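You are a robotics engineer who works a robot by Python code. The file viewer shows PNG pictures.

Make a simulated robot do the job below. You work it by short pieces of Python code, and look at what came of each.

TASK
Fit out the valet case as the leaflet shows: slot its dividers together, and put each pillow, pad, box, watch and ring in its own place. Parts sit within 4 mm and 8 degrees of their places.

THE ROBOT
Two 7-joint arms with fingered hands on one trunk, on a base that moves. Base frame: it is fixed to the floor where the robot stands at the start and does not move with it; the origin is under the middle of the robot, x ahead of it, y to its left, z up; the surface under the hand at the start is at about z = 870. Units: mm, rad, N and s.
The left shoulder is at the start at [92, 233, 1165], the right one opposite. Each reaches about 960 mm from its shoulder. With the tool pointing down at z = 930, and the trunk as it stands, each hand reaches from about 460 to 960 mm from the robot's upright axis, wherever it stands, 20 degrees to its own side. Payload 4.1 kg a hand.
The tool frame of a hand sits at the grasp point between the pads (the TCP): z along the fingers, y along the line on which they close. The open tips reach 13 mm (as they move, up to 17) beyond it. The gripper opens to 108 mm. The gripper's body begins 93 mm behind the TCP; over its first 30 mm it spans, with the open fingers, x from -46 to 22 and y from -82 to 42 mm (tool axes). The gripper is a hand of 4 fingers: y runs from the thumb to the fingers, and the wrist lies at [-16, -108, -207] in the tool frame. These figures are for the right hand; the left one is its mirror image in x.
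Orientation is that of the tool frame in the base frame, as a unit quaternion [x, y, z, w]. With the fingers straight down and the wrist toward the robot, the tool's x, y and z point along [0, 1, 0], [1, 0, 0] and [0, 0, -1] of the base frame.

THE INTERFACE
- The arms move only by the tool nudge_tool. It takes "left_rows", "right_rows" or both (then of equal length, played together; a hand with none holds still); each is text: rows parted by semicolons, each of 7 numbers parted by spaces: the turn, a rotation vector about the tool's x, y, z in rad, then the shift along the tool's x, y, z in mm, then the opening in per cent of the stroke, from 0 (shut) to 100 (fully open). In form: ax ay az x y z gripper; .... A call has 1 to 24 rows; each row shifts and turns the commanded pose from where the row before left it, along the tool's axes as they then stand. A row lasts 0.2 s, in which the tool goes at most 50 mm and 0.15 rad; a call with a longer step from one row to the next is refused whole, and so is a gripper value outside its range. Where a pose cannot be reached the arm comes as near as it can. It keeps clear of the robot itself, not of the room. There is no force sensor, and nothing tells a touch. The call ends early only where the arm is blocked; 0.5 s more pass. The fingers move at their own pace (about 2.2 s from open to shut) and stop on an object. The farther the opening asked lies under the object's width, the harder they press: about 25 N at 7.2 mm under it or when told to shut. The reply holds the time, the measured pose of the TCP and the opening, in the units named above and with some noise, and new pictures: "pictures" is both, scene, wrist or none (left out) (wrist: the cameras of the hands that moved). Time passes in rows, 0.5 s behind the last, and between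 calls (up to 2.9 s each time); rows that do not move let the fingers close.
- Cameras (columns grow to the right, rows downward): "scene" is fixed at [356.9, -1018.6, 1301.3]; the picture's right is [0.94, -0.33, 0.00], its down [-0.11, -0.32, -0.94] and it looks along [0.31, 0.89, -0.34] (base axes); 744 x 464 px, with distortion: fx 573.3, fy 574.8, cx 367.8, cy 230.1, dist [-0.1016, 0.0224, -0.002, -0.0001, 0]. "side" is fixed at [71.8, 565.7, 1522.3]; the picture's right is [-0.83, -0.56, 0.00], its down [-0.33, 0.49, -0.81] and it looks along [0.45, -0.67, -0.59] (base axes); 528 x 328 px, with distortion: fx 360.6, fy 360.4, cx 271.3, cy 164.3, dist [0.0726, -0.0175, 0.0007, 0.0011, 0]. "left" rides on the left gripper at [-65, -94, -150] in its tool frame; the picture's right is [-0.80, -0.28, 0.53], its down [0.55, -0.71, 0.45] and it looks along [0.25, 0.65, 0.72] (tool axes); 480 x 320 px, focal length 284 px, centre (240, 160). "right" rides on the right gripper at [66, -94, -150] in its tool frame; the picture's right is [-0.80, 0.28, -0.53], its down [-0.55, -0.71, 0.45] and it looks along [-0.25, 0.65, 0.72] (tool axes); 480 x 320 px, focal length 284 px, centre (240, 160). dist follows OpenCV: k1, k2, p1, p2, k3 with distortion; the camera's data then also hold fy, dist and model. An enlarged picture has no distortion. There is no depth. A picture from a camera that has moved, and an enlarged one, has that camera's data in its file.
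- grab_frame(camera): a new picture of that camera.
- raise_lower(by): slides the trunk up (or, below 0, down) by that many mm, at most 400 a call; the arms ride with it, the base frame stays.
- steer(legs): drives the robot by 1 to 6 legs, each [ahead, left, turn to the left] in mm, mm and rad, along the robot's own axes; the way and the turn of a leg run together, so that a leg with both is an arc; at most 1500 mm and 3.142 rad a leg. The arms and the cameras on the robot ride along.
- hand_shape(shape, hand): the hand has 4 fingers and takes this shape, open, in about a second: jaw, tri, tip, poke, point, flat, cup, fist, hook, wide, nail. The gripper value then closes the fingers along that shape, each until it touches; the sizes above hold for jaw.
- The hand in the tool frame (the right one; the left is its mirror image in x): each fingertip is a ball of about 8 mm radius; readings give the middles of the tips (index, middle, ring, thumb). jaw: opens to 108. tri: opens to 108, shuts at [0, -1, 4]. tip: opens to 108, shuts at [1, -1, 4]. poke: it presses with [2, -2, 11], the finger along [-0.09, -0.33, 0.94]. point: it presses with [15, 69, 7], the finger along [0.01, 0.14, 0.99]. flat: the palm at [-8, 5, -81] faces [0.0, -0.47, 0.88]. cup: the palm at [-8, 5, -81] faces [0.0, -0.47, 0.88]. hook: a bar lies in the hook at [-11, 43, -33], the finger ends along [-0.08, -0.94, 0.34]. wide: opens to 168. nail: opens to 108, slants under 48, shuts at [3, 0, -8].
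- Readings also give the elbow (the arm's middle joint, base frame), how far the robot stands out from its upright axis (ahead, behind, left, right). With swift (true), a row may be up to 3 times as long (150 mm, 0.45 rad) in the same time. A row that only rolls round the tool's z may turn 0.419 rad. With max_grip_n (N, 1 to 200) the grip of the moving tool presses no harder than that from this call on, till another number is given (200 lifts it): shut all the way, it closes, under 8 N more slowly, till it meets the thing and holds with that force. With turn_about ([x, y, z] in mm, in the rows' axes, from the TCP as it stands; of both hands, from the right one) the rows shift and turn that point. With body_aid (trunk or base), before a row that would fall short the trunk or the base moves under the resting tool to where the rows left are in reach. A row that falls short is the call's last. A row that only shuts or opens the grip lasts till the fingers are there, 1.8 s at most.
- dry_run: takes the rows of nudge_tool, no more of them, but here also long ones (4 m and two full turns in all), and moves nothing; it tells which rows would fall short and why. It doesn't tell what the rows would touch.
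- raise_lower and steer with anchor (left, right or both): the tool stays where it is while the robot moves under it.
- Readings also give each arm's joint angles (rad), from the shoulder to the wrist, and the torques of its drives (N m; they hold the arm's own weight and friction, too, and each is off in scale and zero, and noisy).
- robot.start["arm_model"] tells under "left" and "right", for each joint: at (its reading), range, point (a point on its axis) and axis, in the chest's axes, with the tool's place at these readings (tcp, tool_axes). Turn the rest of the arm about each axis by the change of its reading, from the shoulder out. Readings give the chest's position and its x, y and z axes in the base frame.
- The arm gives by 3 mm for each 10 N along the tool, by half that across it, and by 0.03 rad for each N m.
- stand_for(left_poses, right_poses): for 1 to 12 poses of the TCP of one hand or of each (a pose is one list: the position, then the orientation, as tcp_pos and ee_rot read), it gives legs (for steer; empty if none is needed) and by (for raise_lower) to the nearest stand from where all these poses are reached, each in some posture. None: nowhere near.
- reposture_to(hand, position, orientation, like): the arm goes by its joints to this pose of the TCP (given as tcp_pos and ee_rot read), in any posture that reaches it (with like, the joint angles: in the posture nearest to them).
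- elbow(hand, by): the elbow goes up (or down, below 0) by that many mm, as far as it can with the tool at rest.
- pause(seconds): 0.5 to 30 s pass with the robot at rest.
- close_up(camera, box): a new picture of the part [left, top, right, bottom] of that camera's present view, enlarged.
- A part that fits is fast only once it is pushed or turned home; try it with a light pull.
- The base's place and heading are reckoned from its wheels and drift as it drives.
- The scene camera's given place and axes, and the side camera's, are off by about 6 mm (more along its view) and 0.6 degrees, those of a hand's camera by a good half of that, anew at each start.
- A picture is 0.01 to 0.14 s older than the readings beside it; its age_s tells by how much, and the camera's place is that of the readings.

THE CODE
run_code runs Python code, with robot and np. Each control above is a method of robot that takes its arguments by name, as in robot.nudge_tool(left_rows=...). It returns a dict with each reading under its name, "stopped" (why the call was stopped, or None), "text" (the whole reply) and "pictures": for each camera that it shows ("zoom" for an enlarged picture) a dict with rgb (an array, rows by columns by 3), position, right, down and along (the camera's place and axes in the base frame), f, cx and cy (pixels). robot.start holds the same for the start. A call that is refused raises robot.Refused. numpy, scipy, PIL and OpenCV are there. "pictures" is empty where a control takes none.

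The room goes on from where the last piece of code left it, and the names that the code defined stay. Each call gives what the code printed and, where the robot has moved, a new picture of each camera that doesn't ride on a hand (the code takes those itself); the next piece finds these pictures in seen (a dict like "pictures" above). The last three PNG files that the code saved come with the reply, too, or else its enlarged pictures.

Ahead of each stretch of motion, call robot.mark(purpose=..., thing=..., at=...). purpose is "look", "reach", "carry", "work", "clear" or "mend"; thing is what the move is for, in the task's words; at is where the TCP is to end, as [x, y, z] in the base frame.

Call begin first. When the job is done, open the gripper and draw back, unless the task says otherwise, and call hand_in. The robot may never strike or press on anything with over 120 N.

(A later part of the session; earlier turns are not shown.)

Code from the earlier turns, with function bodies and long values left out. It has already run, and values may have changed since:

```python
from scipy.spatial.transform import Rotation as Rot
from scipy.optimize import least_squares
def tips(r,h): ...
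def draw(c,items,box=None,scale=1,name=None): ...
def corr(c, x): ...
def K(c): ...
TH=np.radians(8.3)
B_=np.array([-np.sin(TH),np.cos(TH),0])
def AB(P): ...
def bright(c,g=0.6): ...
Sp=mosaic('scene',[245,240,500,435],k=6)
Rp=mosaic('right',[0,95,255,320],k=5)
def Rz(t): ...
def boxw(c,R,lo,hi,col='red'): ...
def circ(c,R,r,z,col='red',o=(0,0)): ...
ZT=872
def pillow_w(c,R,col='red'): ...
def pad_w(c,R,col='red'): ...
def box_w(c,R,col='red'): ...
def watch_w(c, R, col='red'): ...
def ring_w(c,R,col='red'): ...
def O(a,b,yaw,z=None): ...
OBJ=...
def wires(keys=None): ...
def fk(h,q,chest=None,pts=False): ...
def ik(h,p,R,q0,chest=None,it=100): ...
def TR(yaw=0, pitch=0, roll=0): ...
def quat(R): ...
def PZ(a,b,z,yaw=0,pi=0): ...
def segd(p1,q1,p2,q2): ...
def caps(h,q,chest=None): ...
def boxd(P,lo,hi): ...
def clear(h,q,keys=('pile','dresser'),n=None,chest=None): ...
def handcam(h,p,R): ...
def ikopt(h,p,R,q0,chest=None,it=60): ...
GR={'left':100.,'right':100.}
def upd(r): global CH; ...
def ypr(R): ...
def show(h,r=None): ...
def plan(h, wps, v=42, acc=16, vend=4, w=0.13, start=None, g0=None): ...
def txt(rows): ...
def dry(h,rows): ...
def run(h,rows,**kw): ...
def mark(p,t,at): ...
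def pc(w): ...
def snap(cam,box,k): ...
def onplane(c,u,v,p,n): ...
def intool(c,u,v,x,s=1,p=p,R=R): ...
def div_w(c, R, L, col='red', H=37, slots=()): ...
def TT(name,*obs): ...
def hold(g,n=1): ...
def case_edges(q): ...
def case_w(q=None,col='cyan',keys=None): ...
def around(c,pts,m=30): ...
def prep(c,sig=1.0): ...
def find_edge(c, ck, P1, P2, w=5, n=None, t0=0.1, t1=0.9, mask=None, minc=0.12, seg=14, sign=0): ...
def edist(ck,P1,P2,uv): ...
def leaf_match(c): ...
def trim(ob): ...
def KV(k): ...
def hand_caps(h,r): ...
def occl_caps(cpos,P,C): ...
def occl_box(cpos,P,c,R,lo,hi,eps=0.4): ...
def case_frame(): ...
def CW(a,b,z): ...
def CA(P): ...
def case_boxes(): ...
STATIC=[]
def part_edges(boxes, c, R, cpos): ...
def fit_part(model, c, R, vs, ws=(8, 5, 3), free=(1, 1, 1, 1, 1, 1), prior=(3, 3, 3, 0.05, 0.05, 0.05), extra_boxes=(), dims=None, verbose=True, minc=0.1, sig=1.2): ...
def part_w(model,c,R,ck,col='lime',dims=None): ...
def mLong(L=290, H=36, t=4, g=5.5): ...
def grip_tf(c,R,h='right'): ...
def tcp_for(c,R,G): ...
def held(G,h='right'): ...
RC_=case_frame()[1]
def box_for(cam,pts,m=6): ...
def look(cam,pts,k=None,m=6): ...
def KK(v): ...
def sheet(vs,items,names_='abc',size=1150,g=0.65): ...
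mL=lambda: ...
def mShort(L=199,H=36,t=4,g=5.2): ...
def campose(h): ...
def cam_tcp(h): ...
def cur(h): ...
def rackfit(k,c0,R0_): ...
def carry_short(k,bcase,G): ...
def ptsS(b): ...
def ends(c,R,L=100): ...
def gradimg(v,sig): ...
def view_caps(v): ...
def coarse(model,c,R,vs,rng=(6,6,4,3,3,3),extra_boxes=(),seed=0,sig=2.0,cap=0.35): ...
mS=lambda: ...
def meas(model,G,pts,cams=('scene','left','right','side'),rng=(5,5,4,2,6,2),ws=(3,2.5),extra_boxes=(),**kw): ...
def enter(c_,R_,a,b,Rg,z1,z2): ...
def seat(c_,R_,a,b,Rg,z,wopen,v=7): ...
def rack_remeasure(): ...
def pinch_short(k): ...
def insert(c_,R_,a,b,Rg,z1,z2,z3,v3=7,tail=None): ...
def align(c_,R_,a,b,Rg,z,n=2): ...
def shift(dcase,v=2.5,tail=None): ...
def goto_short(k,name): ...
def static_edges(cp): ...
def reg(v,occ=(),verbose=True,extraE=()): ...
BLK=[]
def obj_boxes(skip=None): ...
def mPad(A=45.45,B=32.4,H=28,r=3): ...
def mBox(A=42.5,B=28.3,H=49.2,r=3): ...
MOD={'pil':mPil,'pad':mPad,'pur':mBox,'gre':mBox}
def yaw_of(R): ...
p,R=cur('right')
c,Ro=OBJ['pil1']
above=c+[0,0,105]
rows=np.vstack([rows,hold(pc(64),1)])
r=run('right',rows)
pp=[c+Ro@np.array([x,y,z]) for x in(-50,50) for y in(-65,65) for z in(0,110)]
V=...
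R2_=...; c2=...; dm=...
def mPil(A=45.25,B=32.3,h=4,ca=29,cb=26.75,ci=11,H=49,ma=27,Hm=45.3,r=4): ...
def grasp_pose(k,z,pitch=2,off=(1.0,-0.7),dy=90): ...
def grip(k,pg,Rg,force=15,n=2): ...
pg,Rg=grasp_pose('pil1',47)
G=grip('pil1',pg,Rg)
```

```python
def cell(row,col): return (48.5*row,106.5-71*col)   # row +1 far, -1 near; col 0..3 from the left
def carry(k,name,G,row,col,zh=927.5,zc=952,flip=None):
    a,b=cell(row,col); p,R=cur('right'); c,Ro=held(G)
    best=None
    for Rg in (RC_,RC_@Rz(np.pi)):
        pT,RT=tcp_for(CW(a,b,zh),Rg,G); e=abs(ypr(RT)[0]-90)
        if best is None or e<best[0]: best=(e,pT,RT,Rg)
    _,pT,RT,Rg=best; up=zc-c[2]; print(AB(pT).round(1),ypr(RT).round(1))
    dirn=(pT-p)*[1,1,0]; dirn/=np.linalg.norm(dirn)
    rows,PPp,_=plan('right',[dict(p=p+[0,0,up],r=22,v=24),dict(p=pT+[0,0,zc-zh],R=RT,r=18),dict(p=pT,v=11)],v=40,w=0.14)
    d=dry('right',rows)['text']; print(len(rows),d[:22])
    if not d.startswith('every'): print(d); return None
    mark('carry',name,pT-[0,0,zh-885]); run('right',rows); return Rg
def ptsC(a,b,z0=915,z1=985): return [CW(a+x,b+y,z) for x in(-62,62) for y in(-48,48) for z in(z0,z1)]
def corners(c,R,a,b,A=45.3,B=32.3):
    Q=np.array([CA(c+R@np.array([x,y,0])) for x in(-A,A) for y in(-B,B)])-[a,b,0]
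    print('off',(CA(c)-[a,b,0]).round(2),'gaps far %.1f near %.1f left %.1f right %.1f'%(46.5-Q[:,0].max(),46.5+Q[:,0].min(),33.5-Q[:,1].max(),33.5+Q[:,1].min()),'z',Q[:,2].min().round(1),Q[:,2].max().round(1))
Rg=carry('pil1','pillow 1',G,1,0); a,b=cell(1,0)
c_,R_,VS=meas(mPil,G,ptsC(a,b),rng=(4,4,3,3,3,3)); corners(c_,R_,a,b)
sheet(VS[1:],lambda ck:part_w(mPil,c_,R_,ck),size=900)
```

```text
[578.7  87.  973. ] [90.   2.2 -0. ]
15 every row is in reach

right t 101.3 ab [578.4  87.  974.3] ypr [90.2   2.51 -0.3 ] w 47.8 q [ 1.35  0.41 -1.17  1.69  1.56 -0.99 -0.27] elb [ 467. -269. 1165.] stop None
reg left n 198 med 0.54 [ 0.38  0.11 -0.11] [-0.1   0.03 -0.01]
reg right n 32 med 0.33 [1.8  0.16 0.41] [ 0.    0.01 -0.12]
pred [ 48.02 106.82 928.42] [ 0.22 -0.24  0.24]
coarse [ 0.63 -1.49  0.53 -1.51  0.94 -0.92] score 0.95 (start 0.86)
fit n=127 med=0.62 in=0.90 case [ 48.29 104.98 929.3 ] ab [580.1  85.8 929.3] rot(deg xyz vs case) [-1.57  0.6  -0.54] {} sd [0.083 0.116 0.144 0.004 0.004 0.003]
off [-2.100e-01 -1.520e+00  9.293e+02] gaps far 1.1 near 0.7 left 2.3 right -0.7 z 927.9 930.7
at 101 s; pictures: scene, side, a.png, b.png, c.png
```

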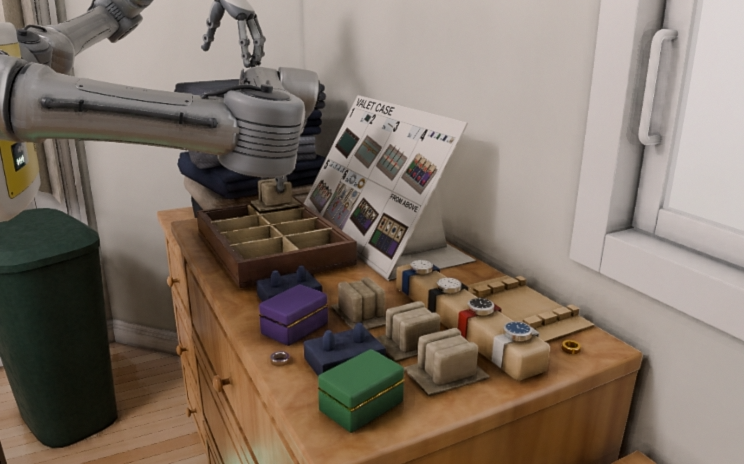

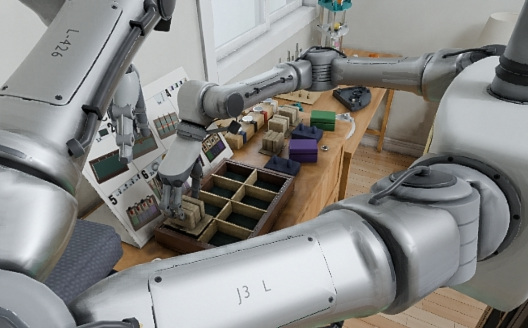

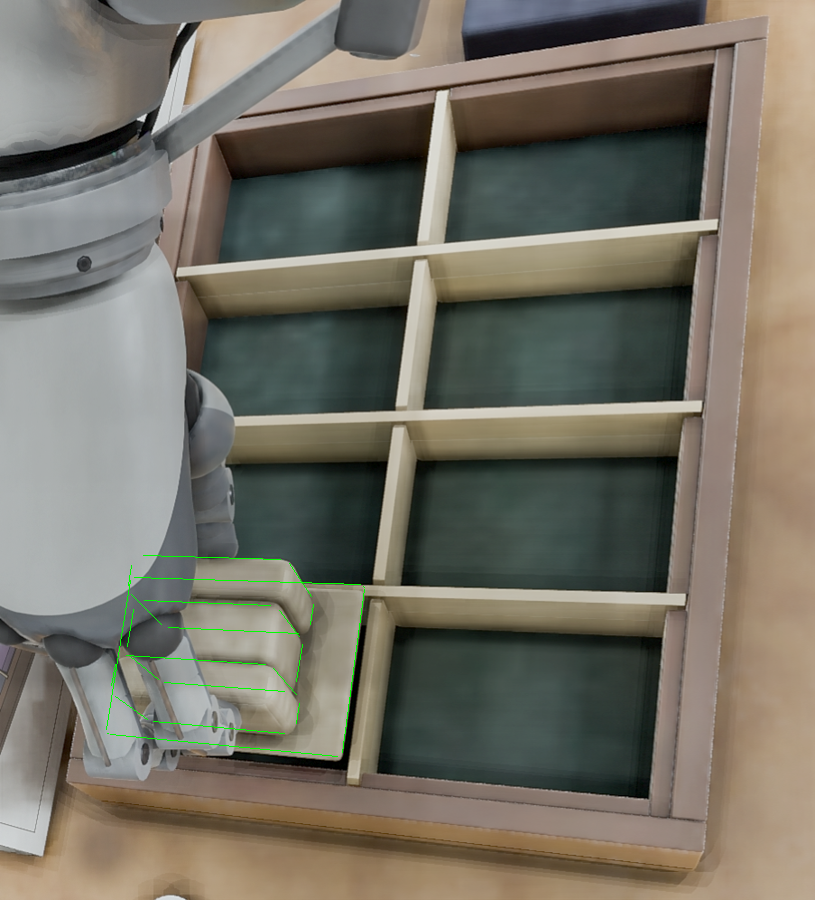

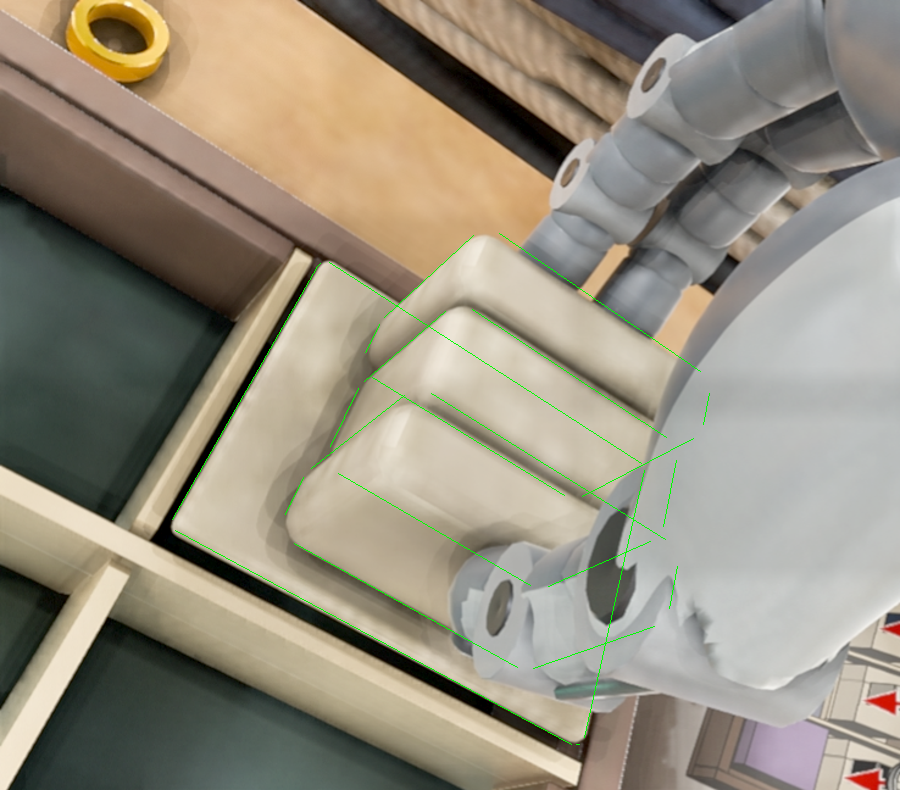

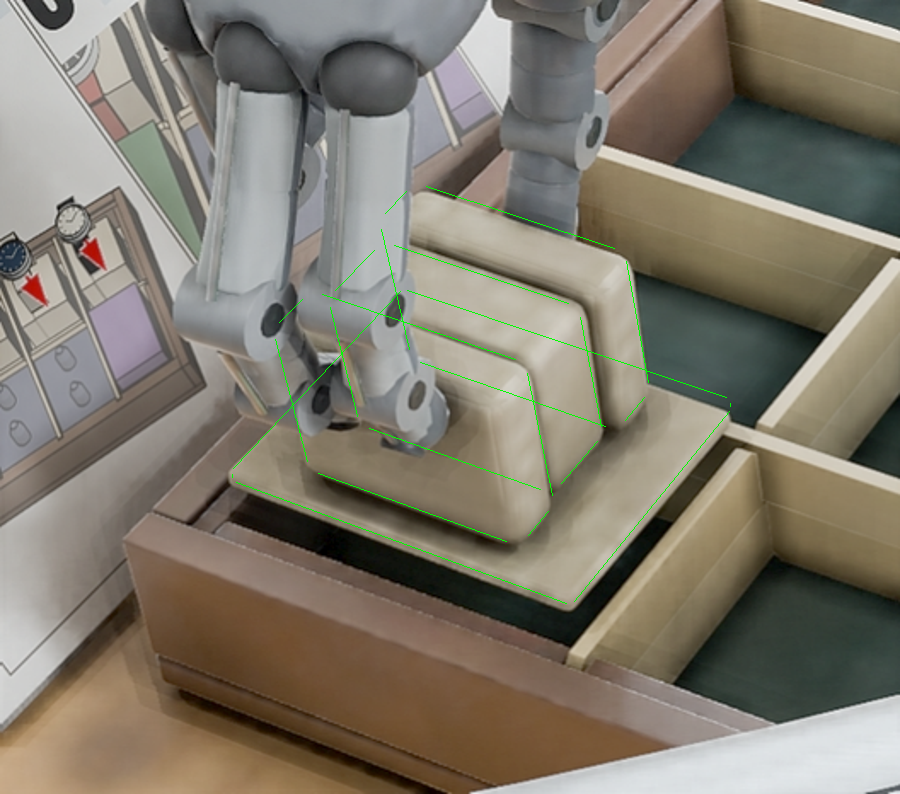

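```python
def joint(model,c,R,vs,ws=(3,2.5,2),extra_boxes=(),wbox=None,prior=(3,3,3,.05,.05,.05),verbose=True,dims=None,extraE=()):
    hv=[i for i,v in enumerate(vs) if v['cam'] in('left','right')]; base=[K(v) for v in vs]; X={}
    for i in hv:
        ck=KK(vs[i]); A=np.stack([base[i][k] for k in('right','down','along')],1); A2=np.stack([ck[k] for k in('right','down','along')],1)
        X[i]=np.r_[A.T@(ck['position']-base[i]['position']),Rot.from_matrix(A.T@A2).as_rotvec()]
    sg=np.array([.7,.7,.7,.0015,.0015,.0015]); c0,R0_=c.copy(),R.copy(); dims=dict(dims or {}); dk=list(dims); cbx=case_boxes()
    for w in ws:
        M=model(**dims); obs=[]; sob=[]
        for vi,v in enumerate(vs):
            ck=corr(base[vi],X[vi]) if vi in X else base[vi]; cp=ck['position']; C=view_caps(v)
            PB=[(c,R,b[0],b[1],0.4+0.45*b[2]) for b in M['boxes']]; B=PB+[(*b,-0.5) for b in list(cbx)+STATIC+BLK+list(extra_boxes)]
            def mask(P,m):
                if M.get('skip') and M['skip'](R.T@(P-c)): return False
                return not(occl_caps(cp,P,C) or any(occl_box(cp,P,*b) for b in B))
            wpx=max(2.5,w*ck['f']/np.linalg.norm(cp-c)/3.3)
            for e in part_edges(M['boxes'],c,R,cp):
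                f_=find_edge(v,ck,c+R@e[4],c+R@e[5],w=wpx,mask=mask,t0=.04,t1=.96,seg=16,minc=0.08)
                if f_: obs.append((vi,('b',e[:4]),np.array(f_)[:,1:3],(wbox or {}).get(e[0],1.0)))
            for li,(p1,p2,n) in enumerate(M.get('lines',[])):
                if (cp-c-R@np.array(p1))@(R@np.array(n))<=0: continue
                f_=find_edge(v,ck,c+R@np.array(p1),c+R@np.array(p2),w=wpx,mask=lambda P,m:not(occl_caps(cp,P,C) or any(occl_box(cp,P,*b) for b in B)),t0=.15,t1=.85,seg=12,minc=0.08)
                if f_: obs.append((vi,('l',li),np.array(f_)[:,1:3],1.0))
            if vi in X:
                def m2(P,m): return not(occl_caps(cp,P,C) or any(occl_box(cp,P,*b[:4],-2) for b in PB+BLK+list(extra_boxes)) or any(occl_box(cp,P,*b,0.6) for b in STATIC) or any(occl_box(cp,P,b[0],b[1],b[2],np.array(b[3])-[0,0,2],0.7) for b in cbx))
                for e in static_edges(cp)+list(extraE):
                    n=max(1,int(np.linalg.norm(e[1]-e[0])/70))
                    for j in range(n):
                        e1,e2=e[0]+(e[1]-e[0])*j/n,e[0]+(e[1]-e[0])*(j+1)/n
                        if min((e1-cp)@ck['along'],(e2-cp)@ck['along'])<30: continue
                        f_=find_edge(v,ck,e1,e2,w=3,mask=m2,seg=30,minc=0.06,t0=.03,t1=.97)
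                        if f_: sob.append((vi,(e1,e2),np.array(f_)[:,1:3]))
        def un(x): return c+R@x[:3],R@Rot.from_rotvec(x[3:6]).as_matrix(),{i:x[6+6*j:12+6*j] for j,i in enumerate(hv)},dict(zip(dk,x[6+6*len(hv):]))
        cps=[(corr(base[i],X[i]) if i in X else base[i])['position'] for i in range(len(vs))]
        Ec=[{e[:4]:e[4:] for e in part_edges(M['boxes'],c,R,cp)} for cp in cps]
        def res(x):
            c2,R2_,X2,d2=un(x); cks=[corr(base[i],X2[i]) if i in X2 else base[i] for i in range(len(vs))]; out=[]
            M2=model(**d2) if dk else M; E2=[{e[:4]:e[4:] for e in part_edges(M2['boxes'],c,R,cp)} for cp in cps] if dk else Ec
            for vi,key,uv,wt in obs:
                e=E2[vi].get(key[1],Ec[vi][key[1]]) if key[0]=='b' else M2['lines'][key[1]]
                out.append(edist(cks[vi],c2+R2_@np.array(e[0]),c2+R2_@np.array(e[1]),uv)/1.2*wt)
            for vi,e,uv in sob: out.append(edist(cks[vi],*e,uv)/1.3)
            out+=[X2[i]/sg for i in hv]; out.append(np.r_[R0_.T@(c2-c0),Rot.from_matrix(R0_.T@R2_).as_rotvec()]/prior)
            return np.concatenate(out)
        sol=least_squares(res,np.r_[np.zeros(6),np.concatenate([X[i] for i in hv]) if hv else [],[dims[k] for k in dk]],loss='cauchy',x_scale=np.r_[[1,1,1,.01,.01,.01],np.tile([1,1,1,.002,.002,.002],len(hv)),np.ones(len(dk))],max_nfev=20)
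        c,R,X,dims=un(sol.x)
    for i in hv: vs[i]['_k']=corr(base[i],X[i])
    if verbose:
        o=0; per={}
        for vi,key,uv,wt in obs: per.setdefault(vs[vi]['cam'],[]).extend(np.abs(sol.fun[o:o+len(uv)])*1.2/wt); o+=len(uv)
        print('joint',CA(c).round(2),np.degrees(Rot.from_matrix(RC_.T@R).as_euler('xyz')).round(2),{k:(len(v),round(float(np.median(v)),2)) for k,v in per.items()},{vs[i]['cam']:(sum(len(s[2]) for s in sob if s[0]==i),X[i][:3].round(1).tolist()) for i in hv},{k:round(float(v),2) for k,v in dims.items()})
    return (c,R) if not dk else (c,R,dims)
def meas(model,G,pts,cams=('scene','left','right','side'),rng=(4,4,3,3,3,3),extra_boxes=(),wbox=None):
    c,R=held(G) if isinstance(G,tuple) else G
    VS=[snap('right',[0,20,400,320],3) if cam=='right' else look(cam,pts if cam!='left' else [CW(a,b,z) for a in(-112,112) for b in(-160,160) for z in(905,960)]) for cam in cams]
    B=model()['boxes']; occ=[(c,R,np.array(b[0])-4,np.array(b[1])+4) for b in B]
    for v in VS:
        if v['cam'] in('left','right'): reg(v,occ,verbose=False)
    print('pred',CA(c).round(2),np.degrees(Rot.from_matrix(RC_.T@R).as_euler('xyz')).round(2))
    c,R=coarse(model,c,R,VS,rng=rng,extra_boxes=list(extra_boxes)+BLK)
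    c,R=joint(model,c,R,VS,extra_boxes=extra_boxes,wbox=wbox)
    return c,R,VS
WP={1:0.6,2:0.6,3:0.35}
c_,R_,VS=meas(mPil,G,ptsC(a,b),wbox=WP); corners(c_,R_,a,b)
joint(mPil,c_,R_,VS,wbox=WP,dims=dict(A=45.25,B=32.3,h=4,H=49,cb=26.75,ca=29))
sheet([VS[0],VS[2],VS[3]],lambda ck:part_w(mPil,c_,R_,ck),size=1000)
```

```text
pred [ 48.02 106.82 928.42] [ 0.22 -0.24  0.24]
coarse [ 0.62 -1.06  0.53 -1.04  0.88  0.15] score 0.95 (start 0.86)
joint [ 48.28 105.34 929.21] [-1.37  0.6  -0.41] {'scene': (48, 0.74), 'left': (31, 0.63), 'right': (50, 0.61), 'side': (5, 1.57)} {'left': (300, [0.1, -0.1, -0.6]), 'right': (131, [3.2, 0.3, 0.5])} {}
off [-2.2000e-01 -1.1600e+00  9.2921e+02] gaps far 1.2 near 0.8 left 2.0 right -0.3 z 928.0 930.4
joint [ 48.83 105.79 929.35] [-1.23 -0.04 -0.24] {'scene': (49, 0.6), 'left': (37, 0.42), 'right': (68, 0.23), 'side': (5, 1.41)} {'left': (300, [0.1, -0.0, -0.5]), 'right': (120, [2.8, 0.2, 0.3])} {'A': 45.8, 'B': 33.27, 'h': 3.36, 'H': 48.86, 'cb': 26.96, 'ca': 29.1}
at 101 s; pictures: a.png, b.png, c.png
```

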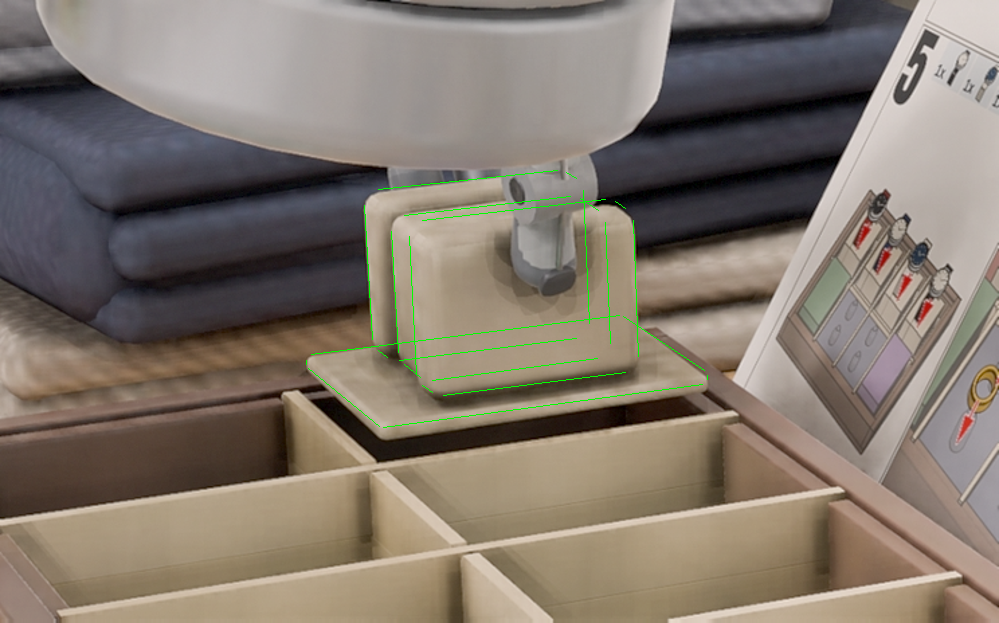

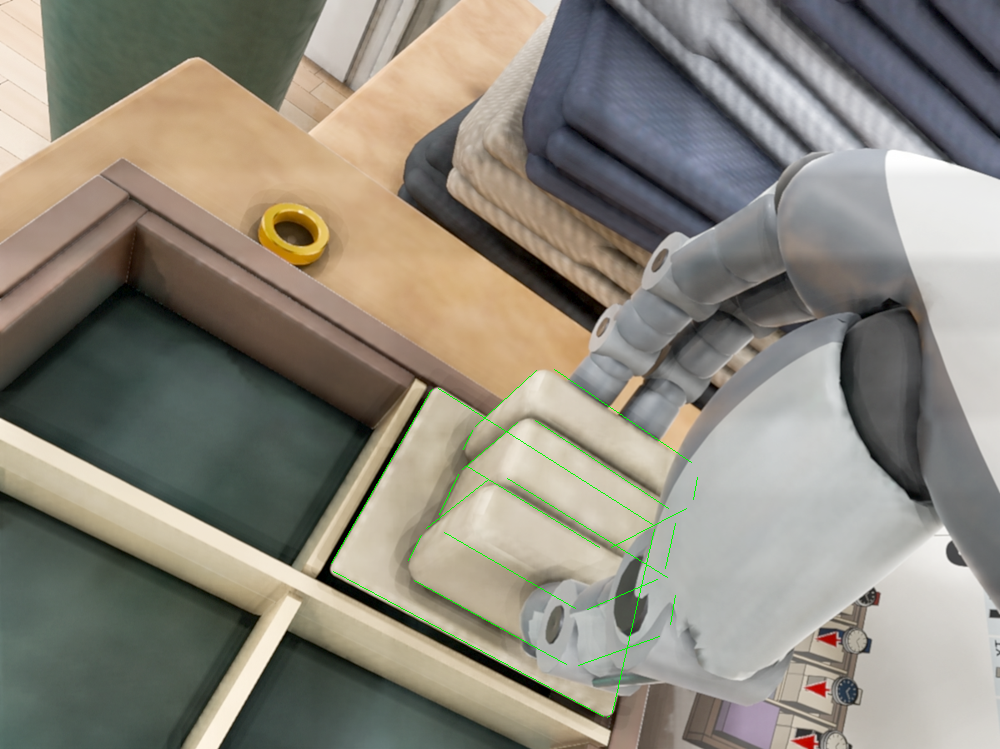

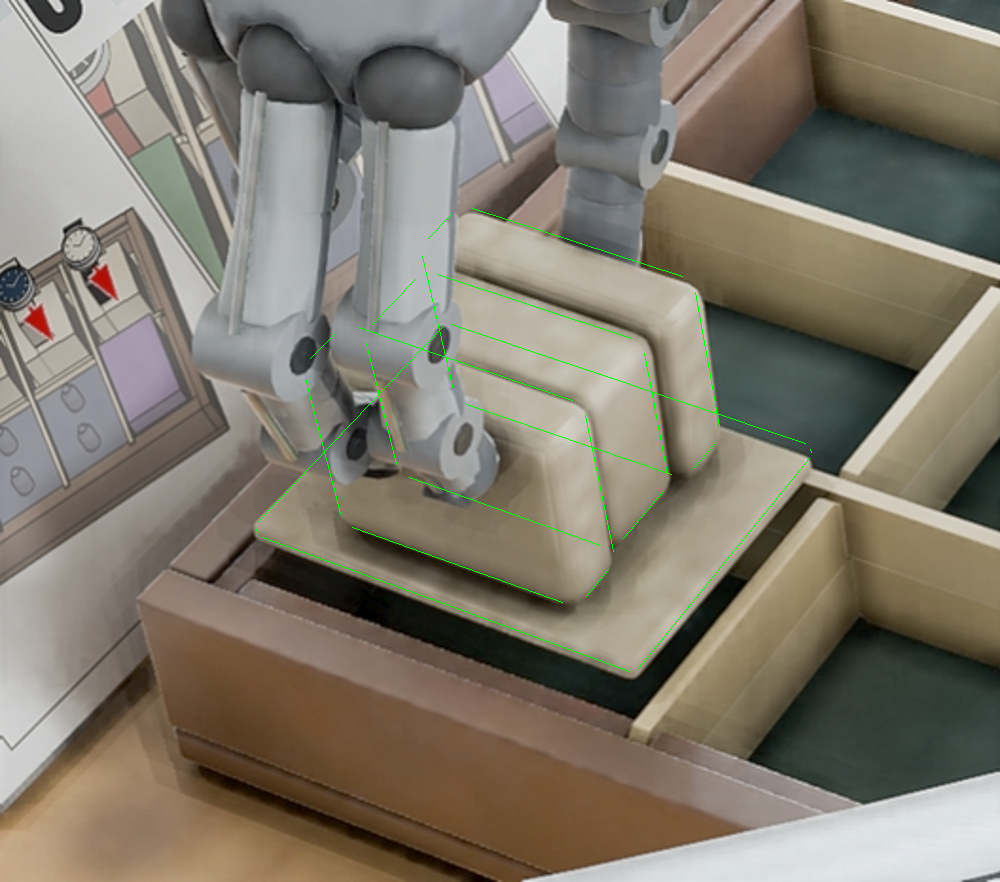

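```python
def view_caps(v):
    C=[]
    if v.get('read'):
        for h in('right','left'):
            hc,ac=hand_caps(h,v['read'])
            if v['cam']==h: C+=hc
            elif h=='left' and v['cam']=='side': C+=hc+[(ac[0][0],ac[0][1],52)]
            elif h=='left': C+=hc
            else: C+=hc+[(ac[0][0],ac[0][1],62),(ac[1][0],ac[1][1],45),(ac[2][0],ac[2][1],45)]
    return C
c0,R0_=held(G)
for sub in ([0,1,3],):
    vs=[VS[i] for i in sub]
    c1,R1_=coarse(mPil,c0,R0_,vs,rng=(4,4,3,3,3,3)); c_,R_=joint(mPil,c1,R1_,vs,wbox=WP); corners(c_,R_,a,b)
    joint(mPil,c_,R_,vs,wbox=WP,dims=dict(A=45.25,B=32.3,h=4,H=49,cb=26.75,ca=29))
v=VS[2]; draw(bright(K(v),0.7),[('line',list(e),'cyan') for e in static_edges(K(v)['position'])]+part_w(mPil,c_,R_,K(v)),name='a.png',scale=1.1)
draw(bright(KK(v),0.7),[('line',list(e),'cyan') for e in static_edges(K(v)['position'])]+part_w(mPil,c_,R_,K(v)),name='b.png',scale=1.1)
sheet([VS[3]],lambda ck:part_w(mPil,c_,R_,ck)+[('line',list(e),'cyan') for e in static_edges(ck['position'])],size=1000,names_='c')
```

```text
coarse [ 0.64 -1.05  0.62 -1.16  0.56 -1.09] score 0.97 (start 0.90)
joint [ 48.33 106.71 928.96] [-0.45  0.16 -0.37] {'scene': (47, 1.08), 'left': (33, 0.3), 'side': (35, 0.61)} {'left': (303, [0.2, -0.1, -0.6])} {}
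off [-1.7000e-01  2.1000e-01  9.2896e+02] gaps far 1.2 near 0.8 left 0.7 right 1.1 z 928.6 929.3
joint [ 48.74 106.78 929.34] [-0.09  0.15 -0.2 ] {'scene': (48, 0.42), 'left': (32, 0.34), 'side': (28, 0.54)} {'left': (300, [0.2, 0.0, -0.7])} {'A': 45.78, 'B': 32.67, 'h': 2.66, 'H': 48.59, 'cb': 26.49, 'ca': 29.21}
at 101 s; pictures: a.png, b.png, c.png
```

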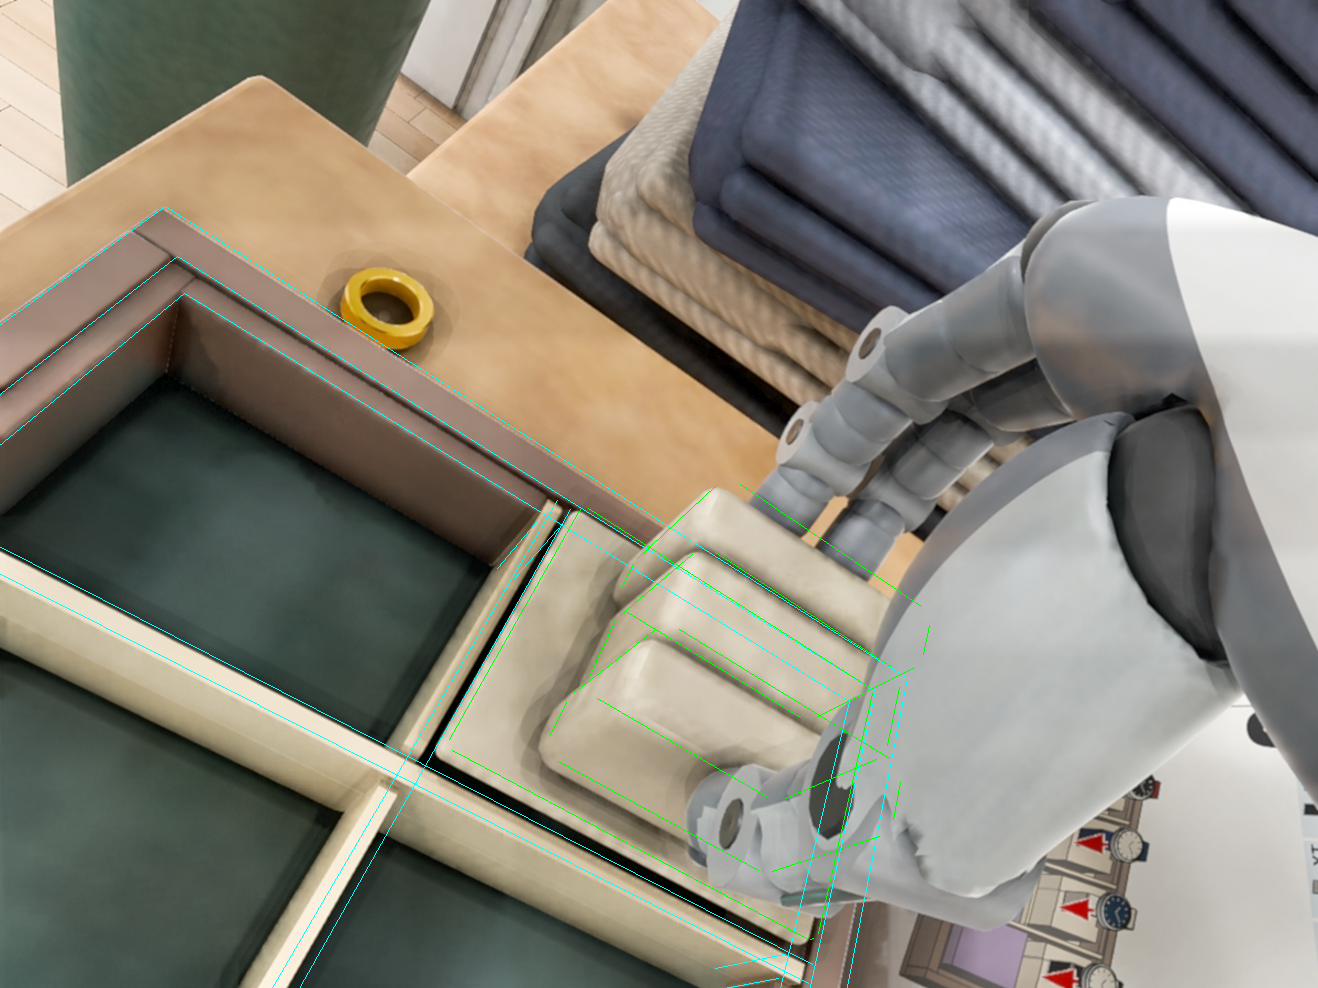

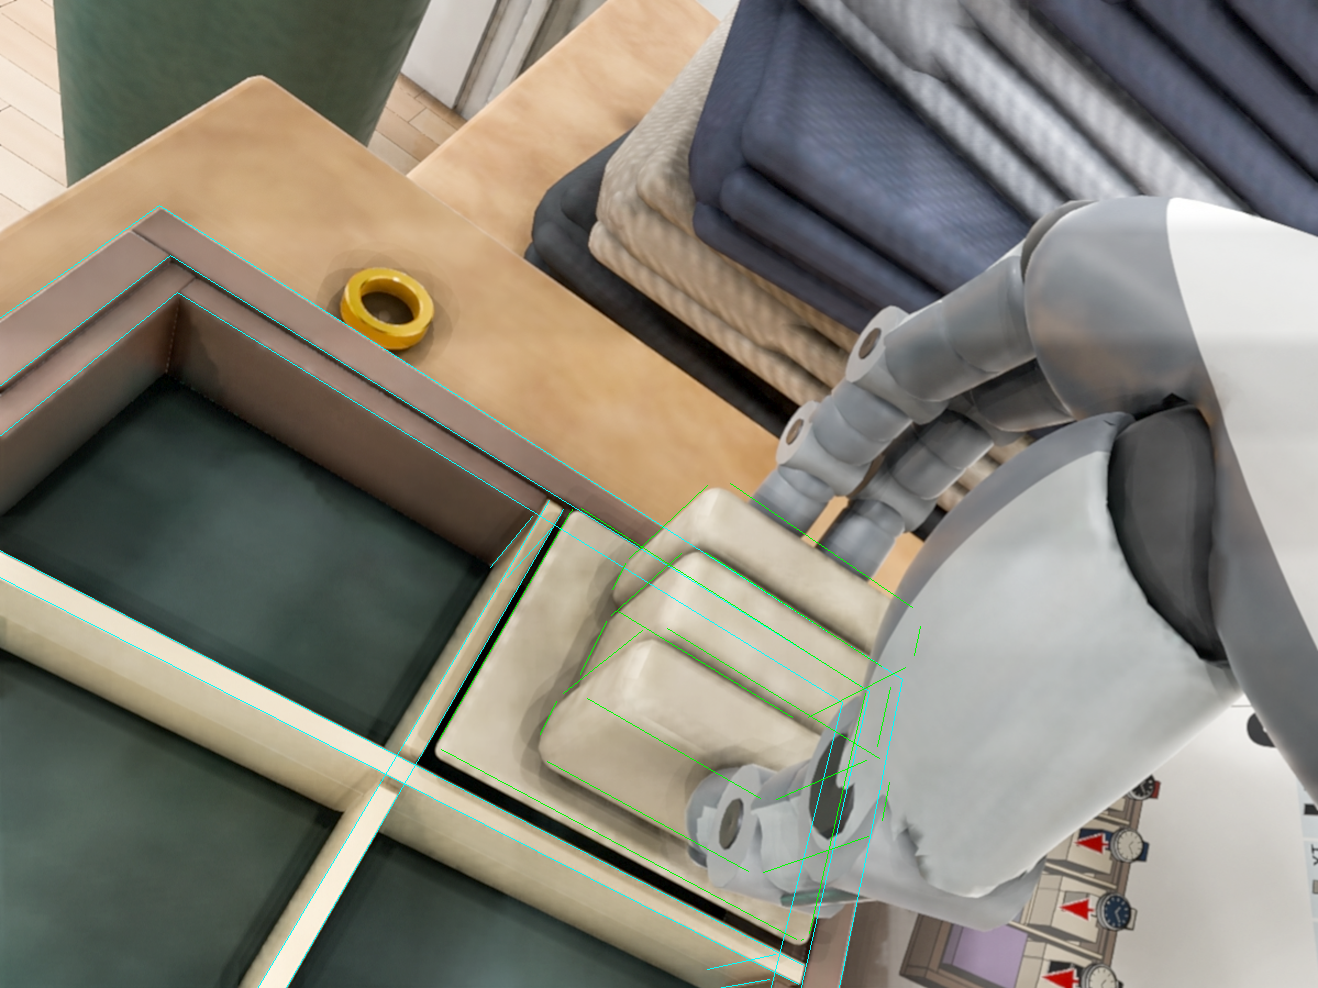

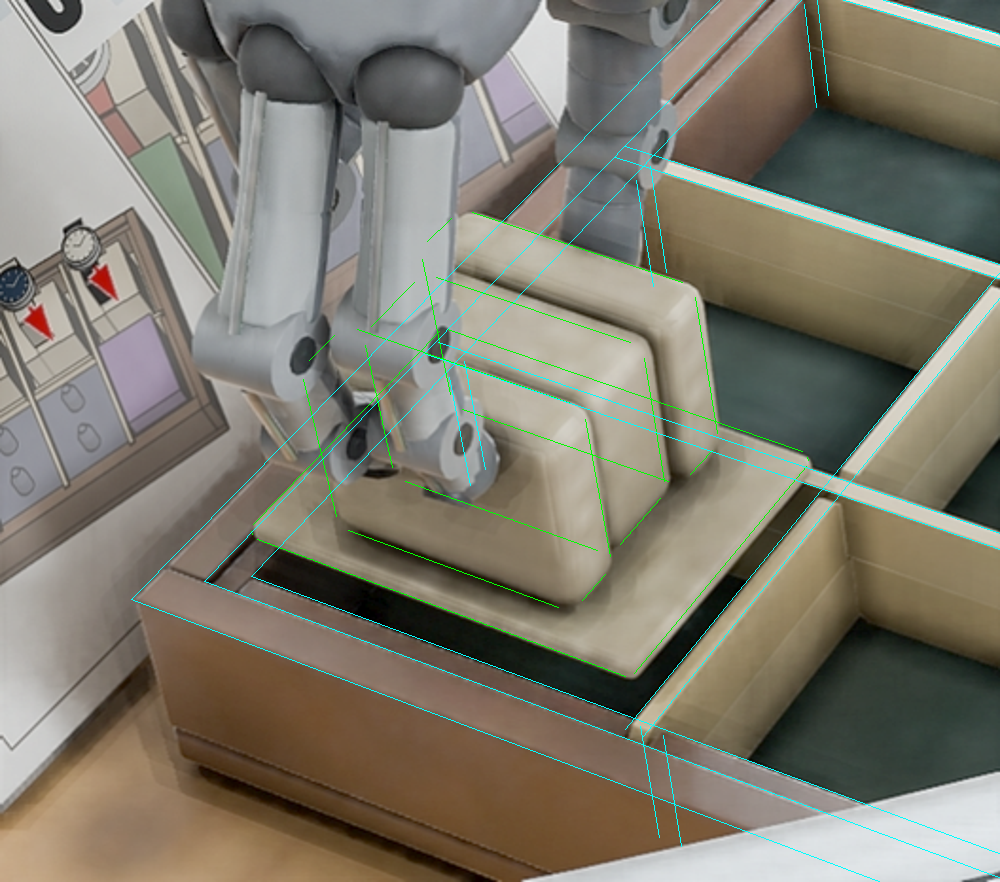

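```python
c2,R2_,dm=joint(mPil,c_-[0,0,1.6],R_,VS,ws=(2.5,2,2),wbox=WP,dims=dict(A=45.5,B=32.5,h=5,H=50.3,cb=26.6,ca=29.1,Hm=46.5,ma=27,ci=11)); corners(c2,R2_,a,b,dm['A'],dm['B'])
Z=[look('scene',ptsC(a,b,920,980),m=0),VS[2],VS[3]]
sheet(Z,lambda ck:part_w(mPil,c2,R2_,ck,dims=dm),size=1150)
```

```text
joint [ 48.62 106.63 926.84] [ 0.31 -0.11 -0.37] {'scene': (56, 0.64), 'left': (34, 0.46), 'right': (53, 0.22), 'side': (39, 0.64)} {'left': (303, [0.4, -0.1, -0.4]), 'right': (131, [2.9, 0.3, 0.3])} {'A': 45.2, 'B': 31.67, 'h': 5.66, 'H': 51.72, 'cb': 25.98, 'ca': 29.02, 'Hm': 48.32, 'ma': 26.54, 'ci': 11.04}
off [1.2000e-01 1.3000e-01 9.2684e+02] gaps far 1.0 near 1.2 left 1.4 right 1.7 z 926.6 927.1
at 101 s; pictures: a.png, b.png, c.png
```

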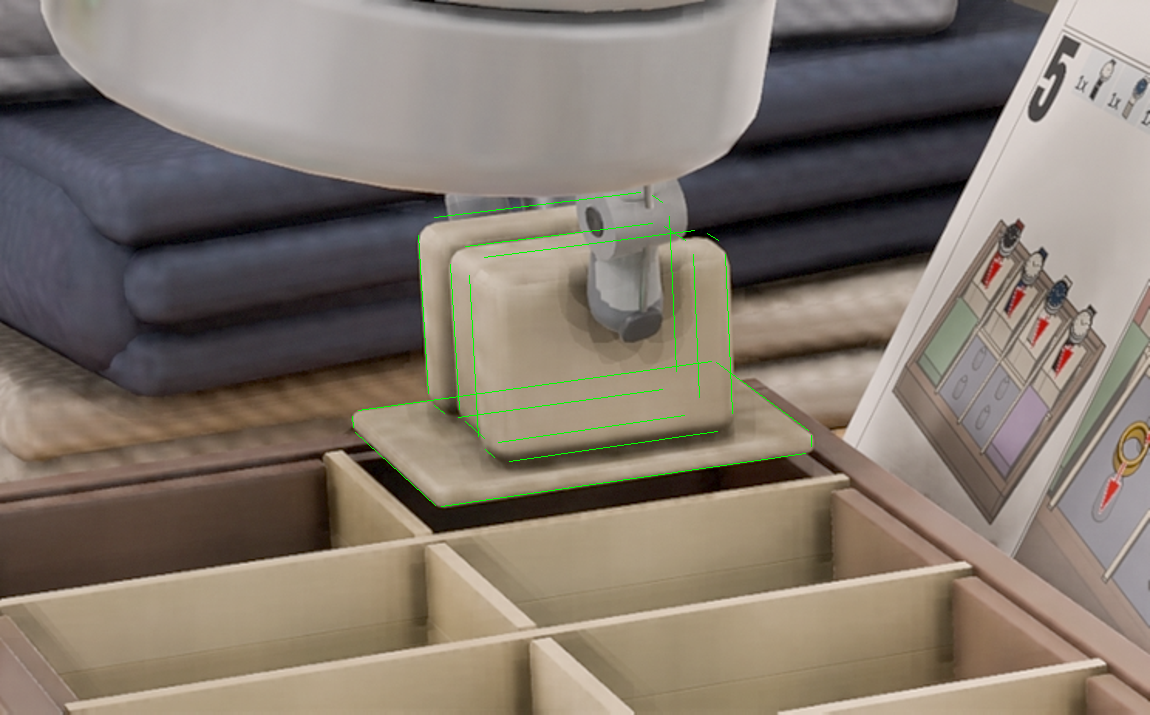

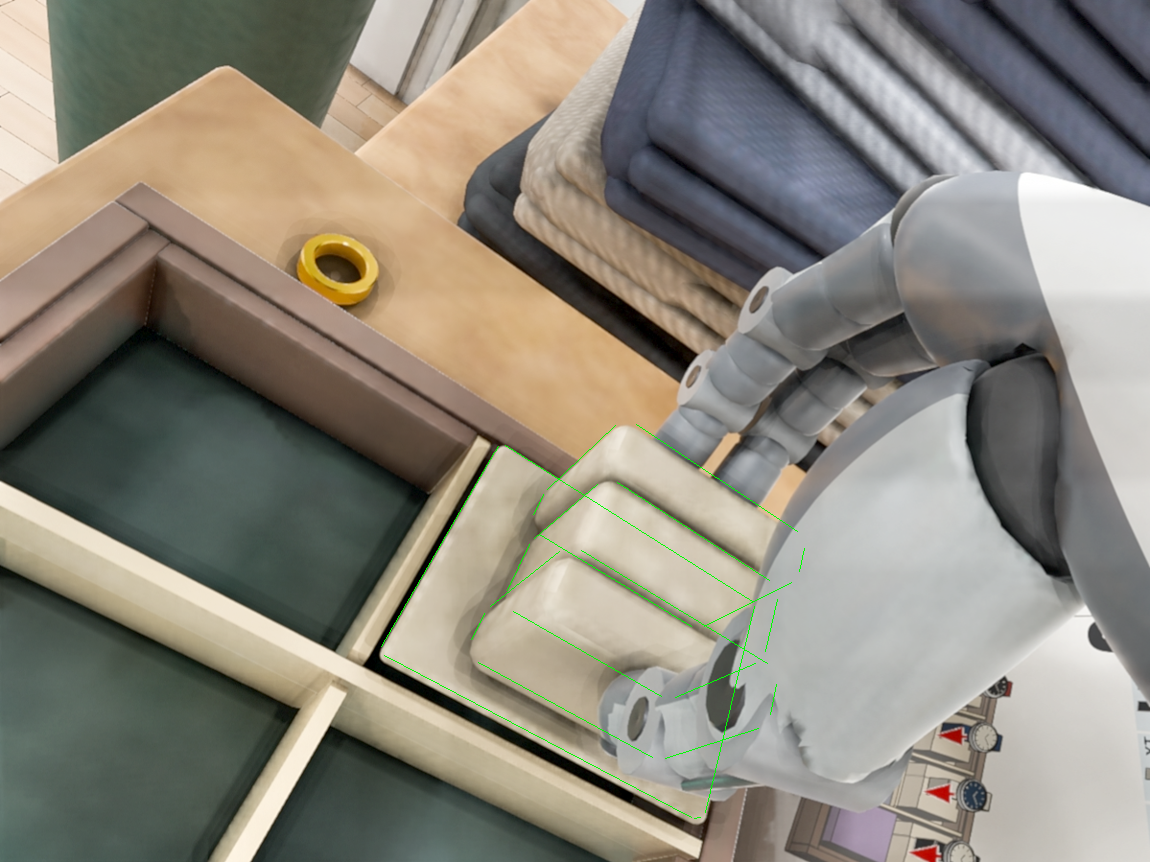

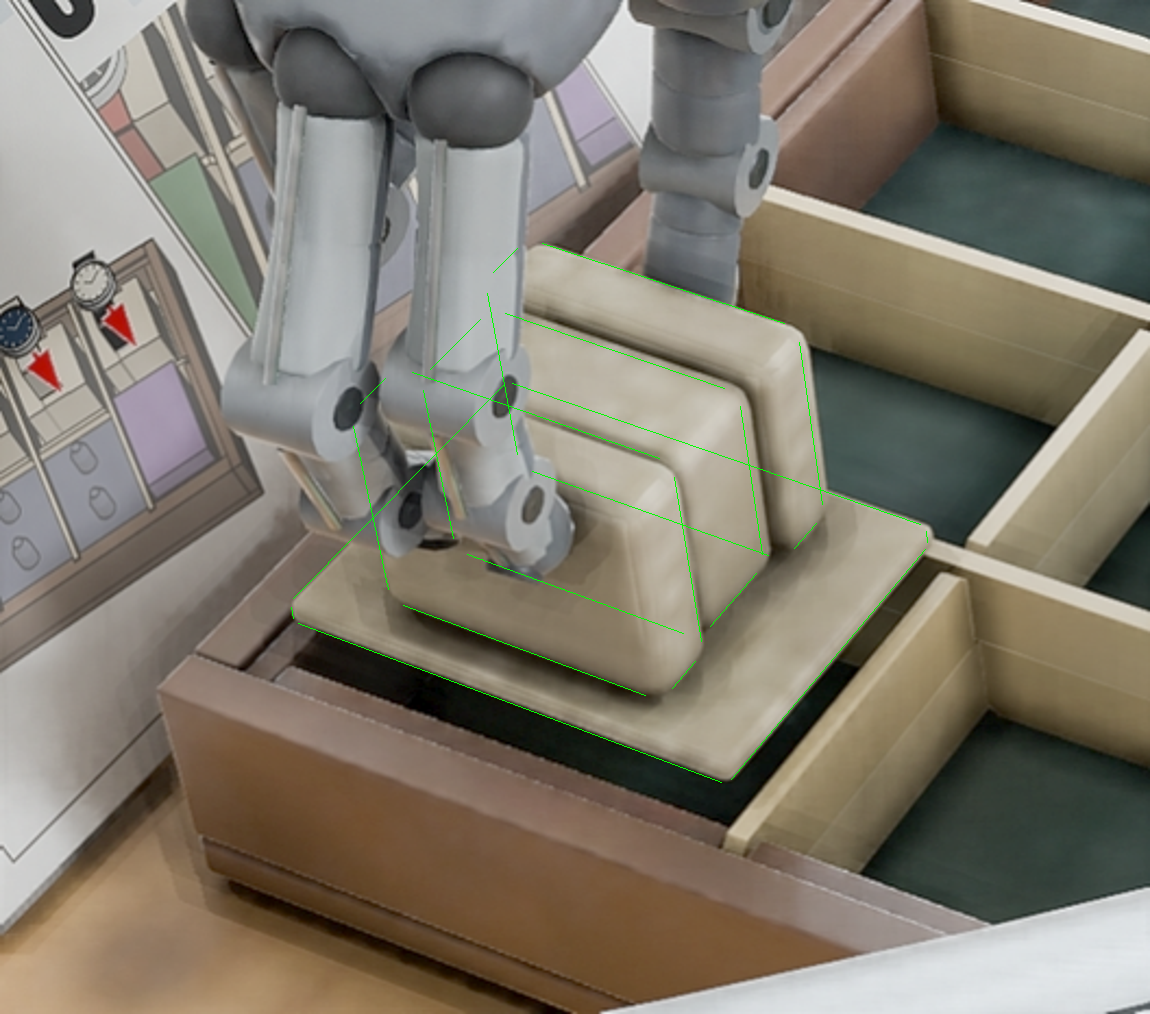

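```python
def mPil(A=45.5,B=32.5,h=4,ca=29,cb=26.75,ci=11,H=49,ma=26.8,Hm=45.5,r=4):
    return dict(boxes=[([-A,-B,0],[A,B,h],1.5),([-ca,ci,h],[ca,cb,H],r),([-ca,-cb,h],[ca,-ci,H],r),([-ma,-ci,h],[ma,ci,Hm],r)])
MOD['pil']=mPil
c1,R1_=coarse(mPil,c2,R2_,VS,rng=(3,3,3,2,2,2),cap=2.0,sig=1.5); c_,R_=joint(mPil,c1,R1_,VS,wbox=WP,ws=(2.5,2)); corners(c_,R_,a,b)
joint(mPil,c_,R_,VS,ws=(2,),wbox=WP,dims=dict(A=45.5,B=32.5,h=4,H=49,cb=26.75,ca=29,Hm=45.5,ma=26.8,ci=11))
sheet([Z[0],VS[2],VS[3]],lambda ck:part_w(mPil,c_,R_,ck),size=1100)
```

```text
coarse [ 0.17 -0.33  1.26  1.33 -0.34  0.27] score 0.65 (start 0.54)
joint [ 48.76 106.21 927.65] [ 1.12 -0.31 -0.24] {'scene': (52, 0.48), 'left': (38, 0.51), 'right': (64, 0.35), 'side': (48, 0.81)} {'left': (303, [0.4, 0.1, -0.3]), 'right': (124, [3.0, 0.1, 0.4])} {}
off [ 2.6000e-01 -2.9000e-01  9.2765e+02] gaps far 0.8 near 1.3 left 1.3 right 0.7 z 926.8 928.5
joint [ 48.62 106.2  927.5 ] [ 0.93 -0.38 -0.27] {'scene': (52, 0.27), 'left': (38, 0.41), 'right': (63, 0.13), 'side': (48, 0.51)} {'left': (303, [0.3, 0.0, -0.4]), 'right': (126, [2.5, -0.0, -0.0])} {'A': 45.29, 'B': 32.57, 'h': 4.57, 'H': 49.8, 'cb': 26.53, 'ca': 28.99, 'Hm': 44.83, 'ma': 26.55, 'ci': 11.57}
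at 101 s; pictures: a.png, b.png, c.png
```

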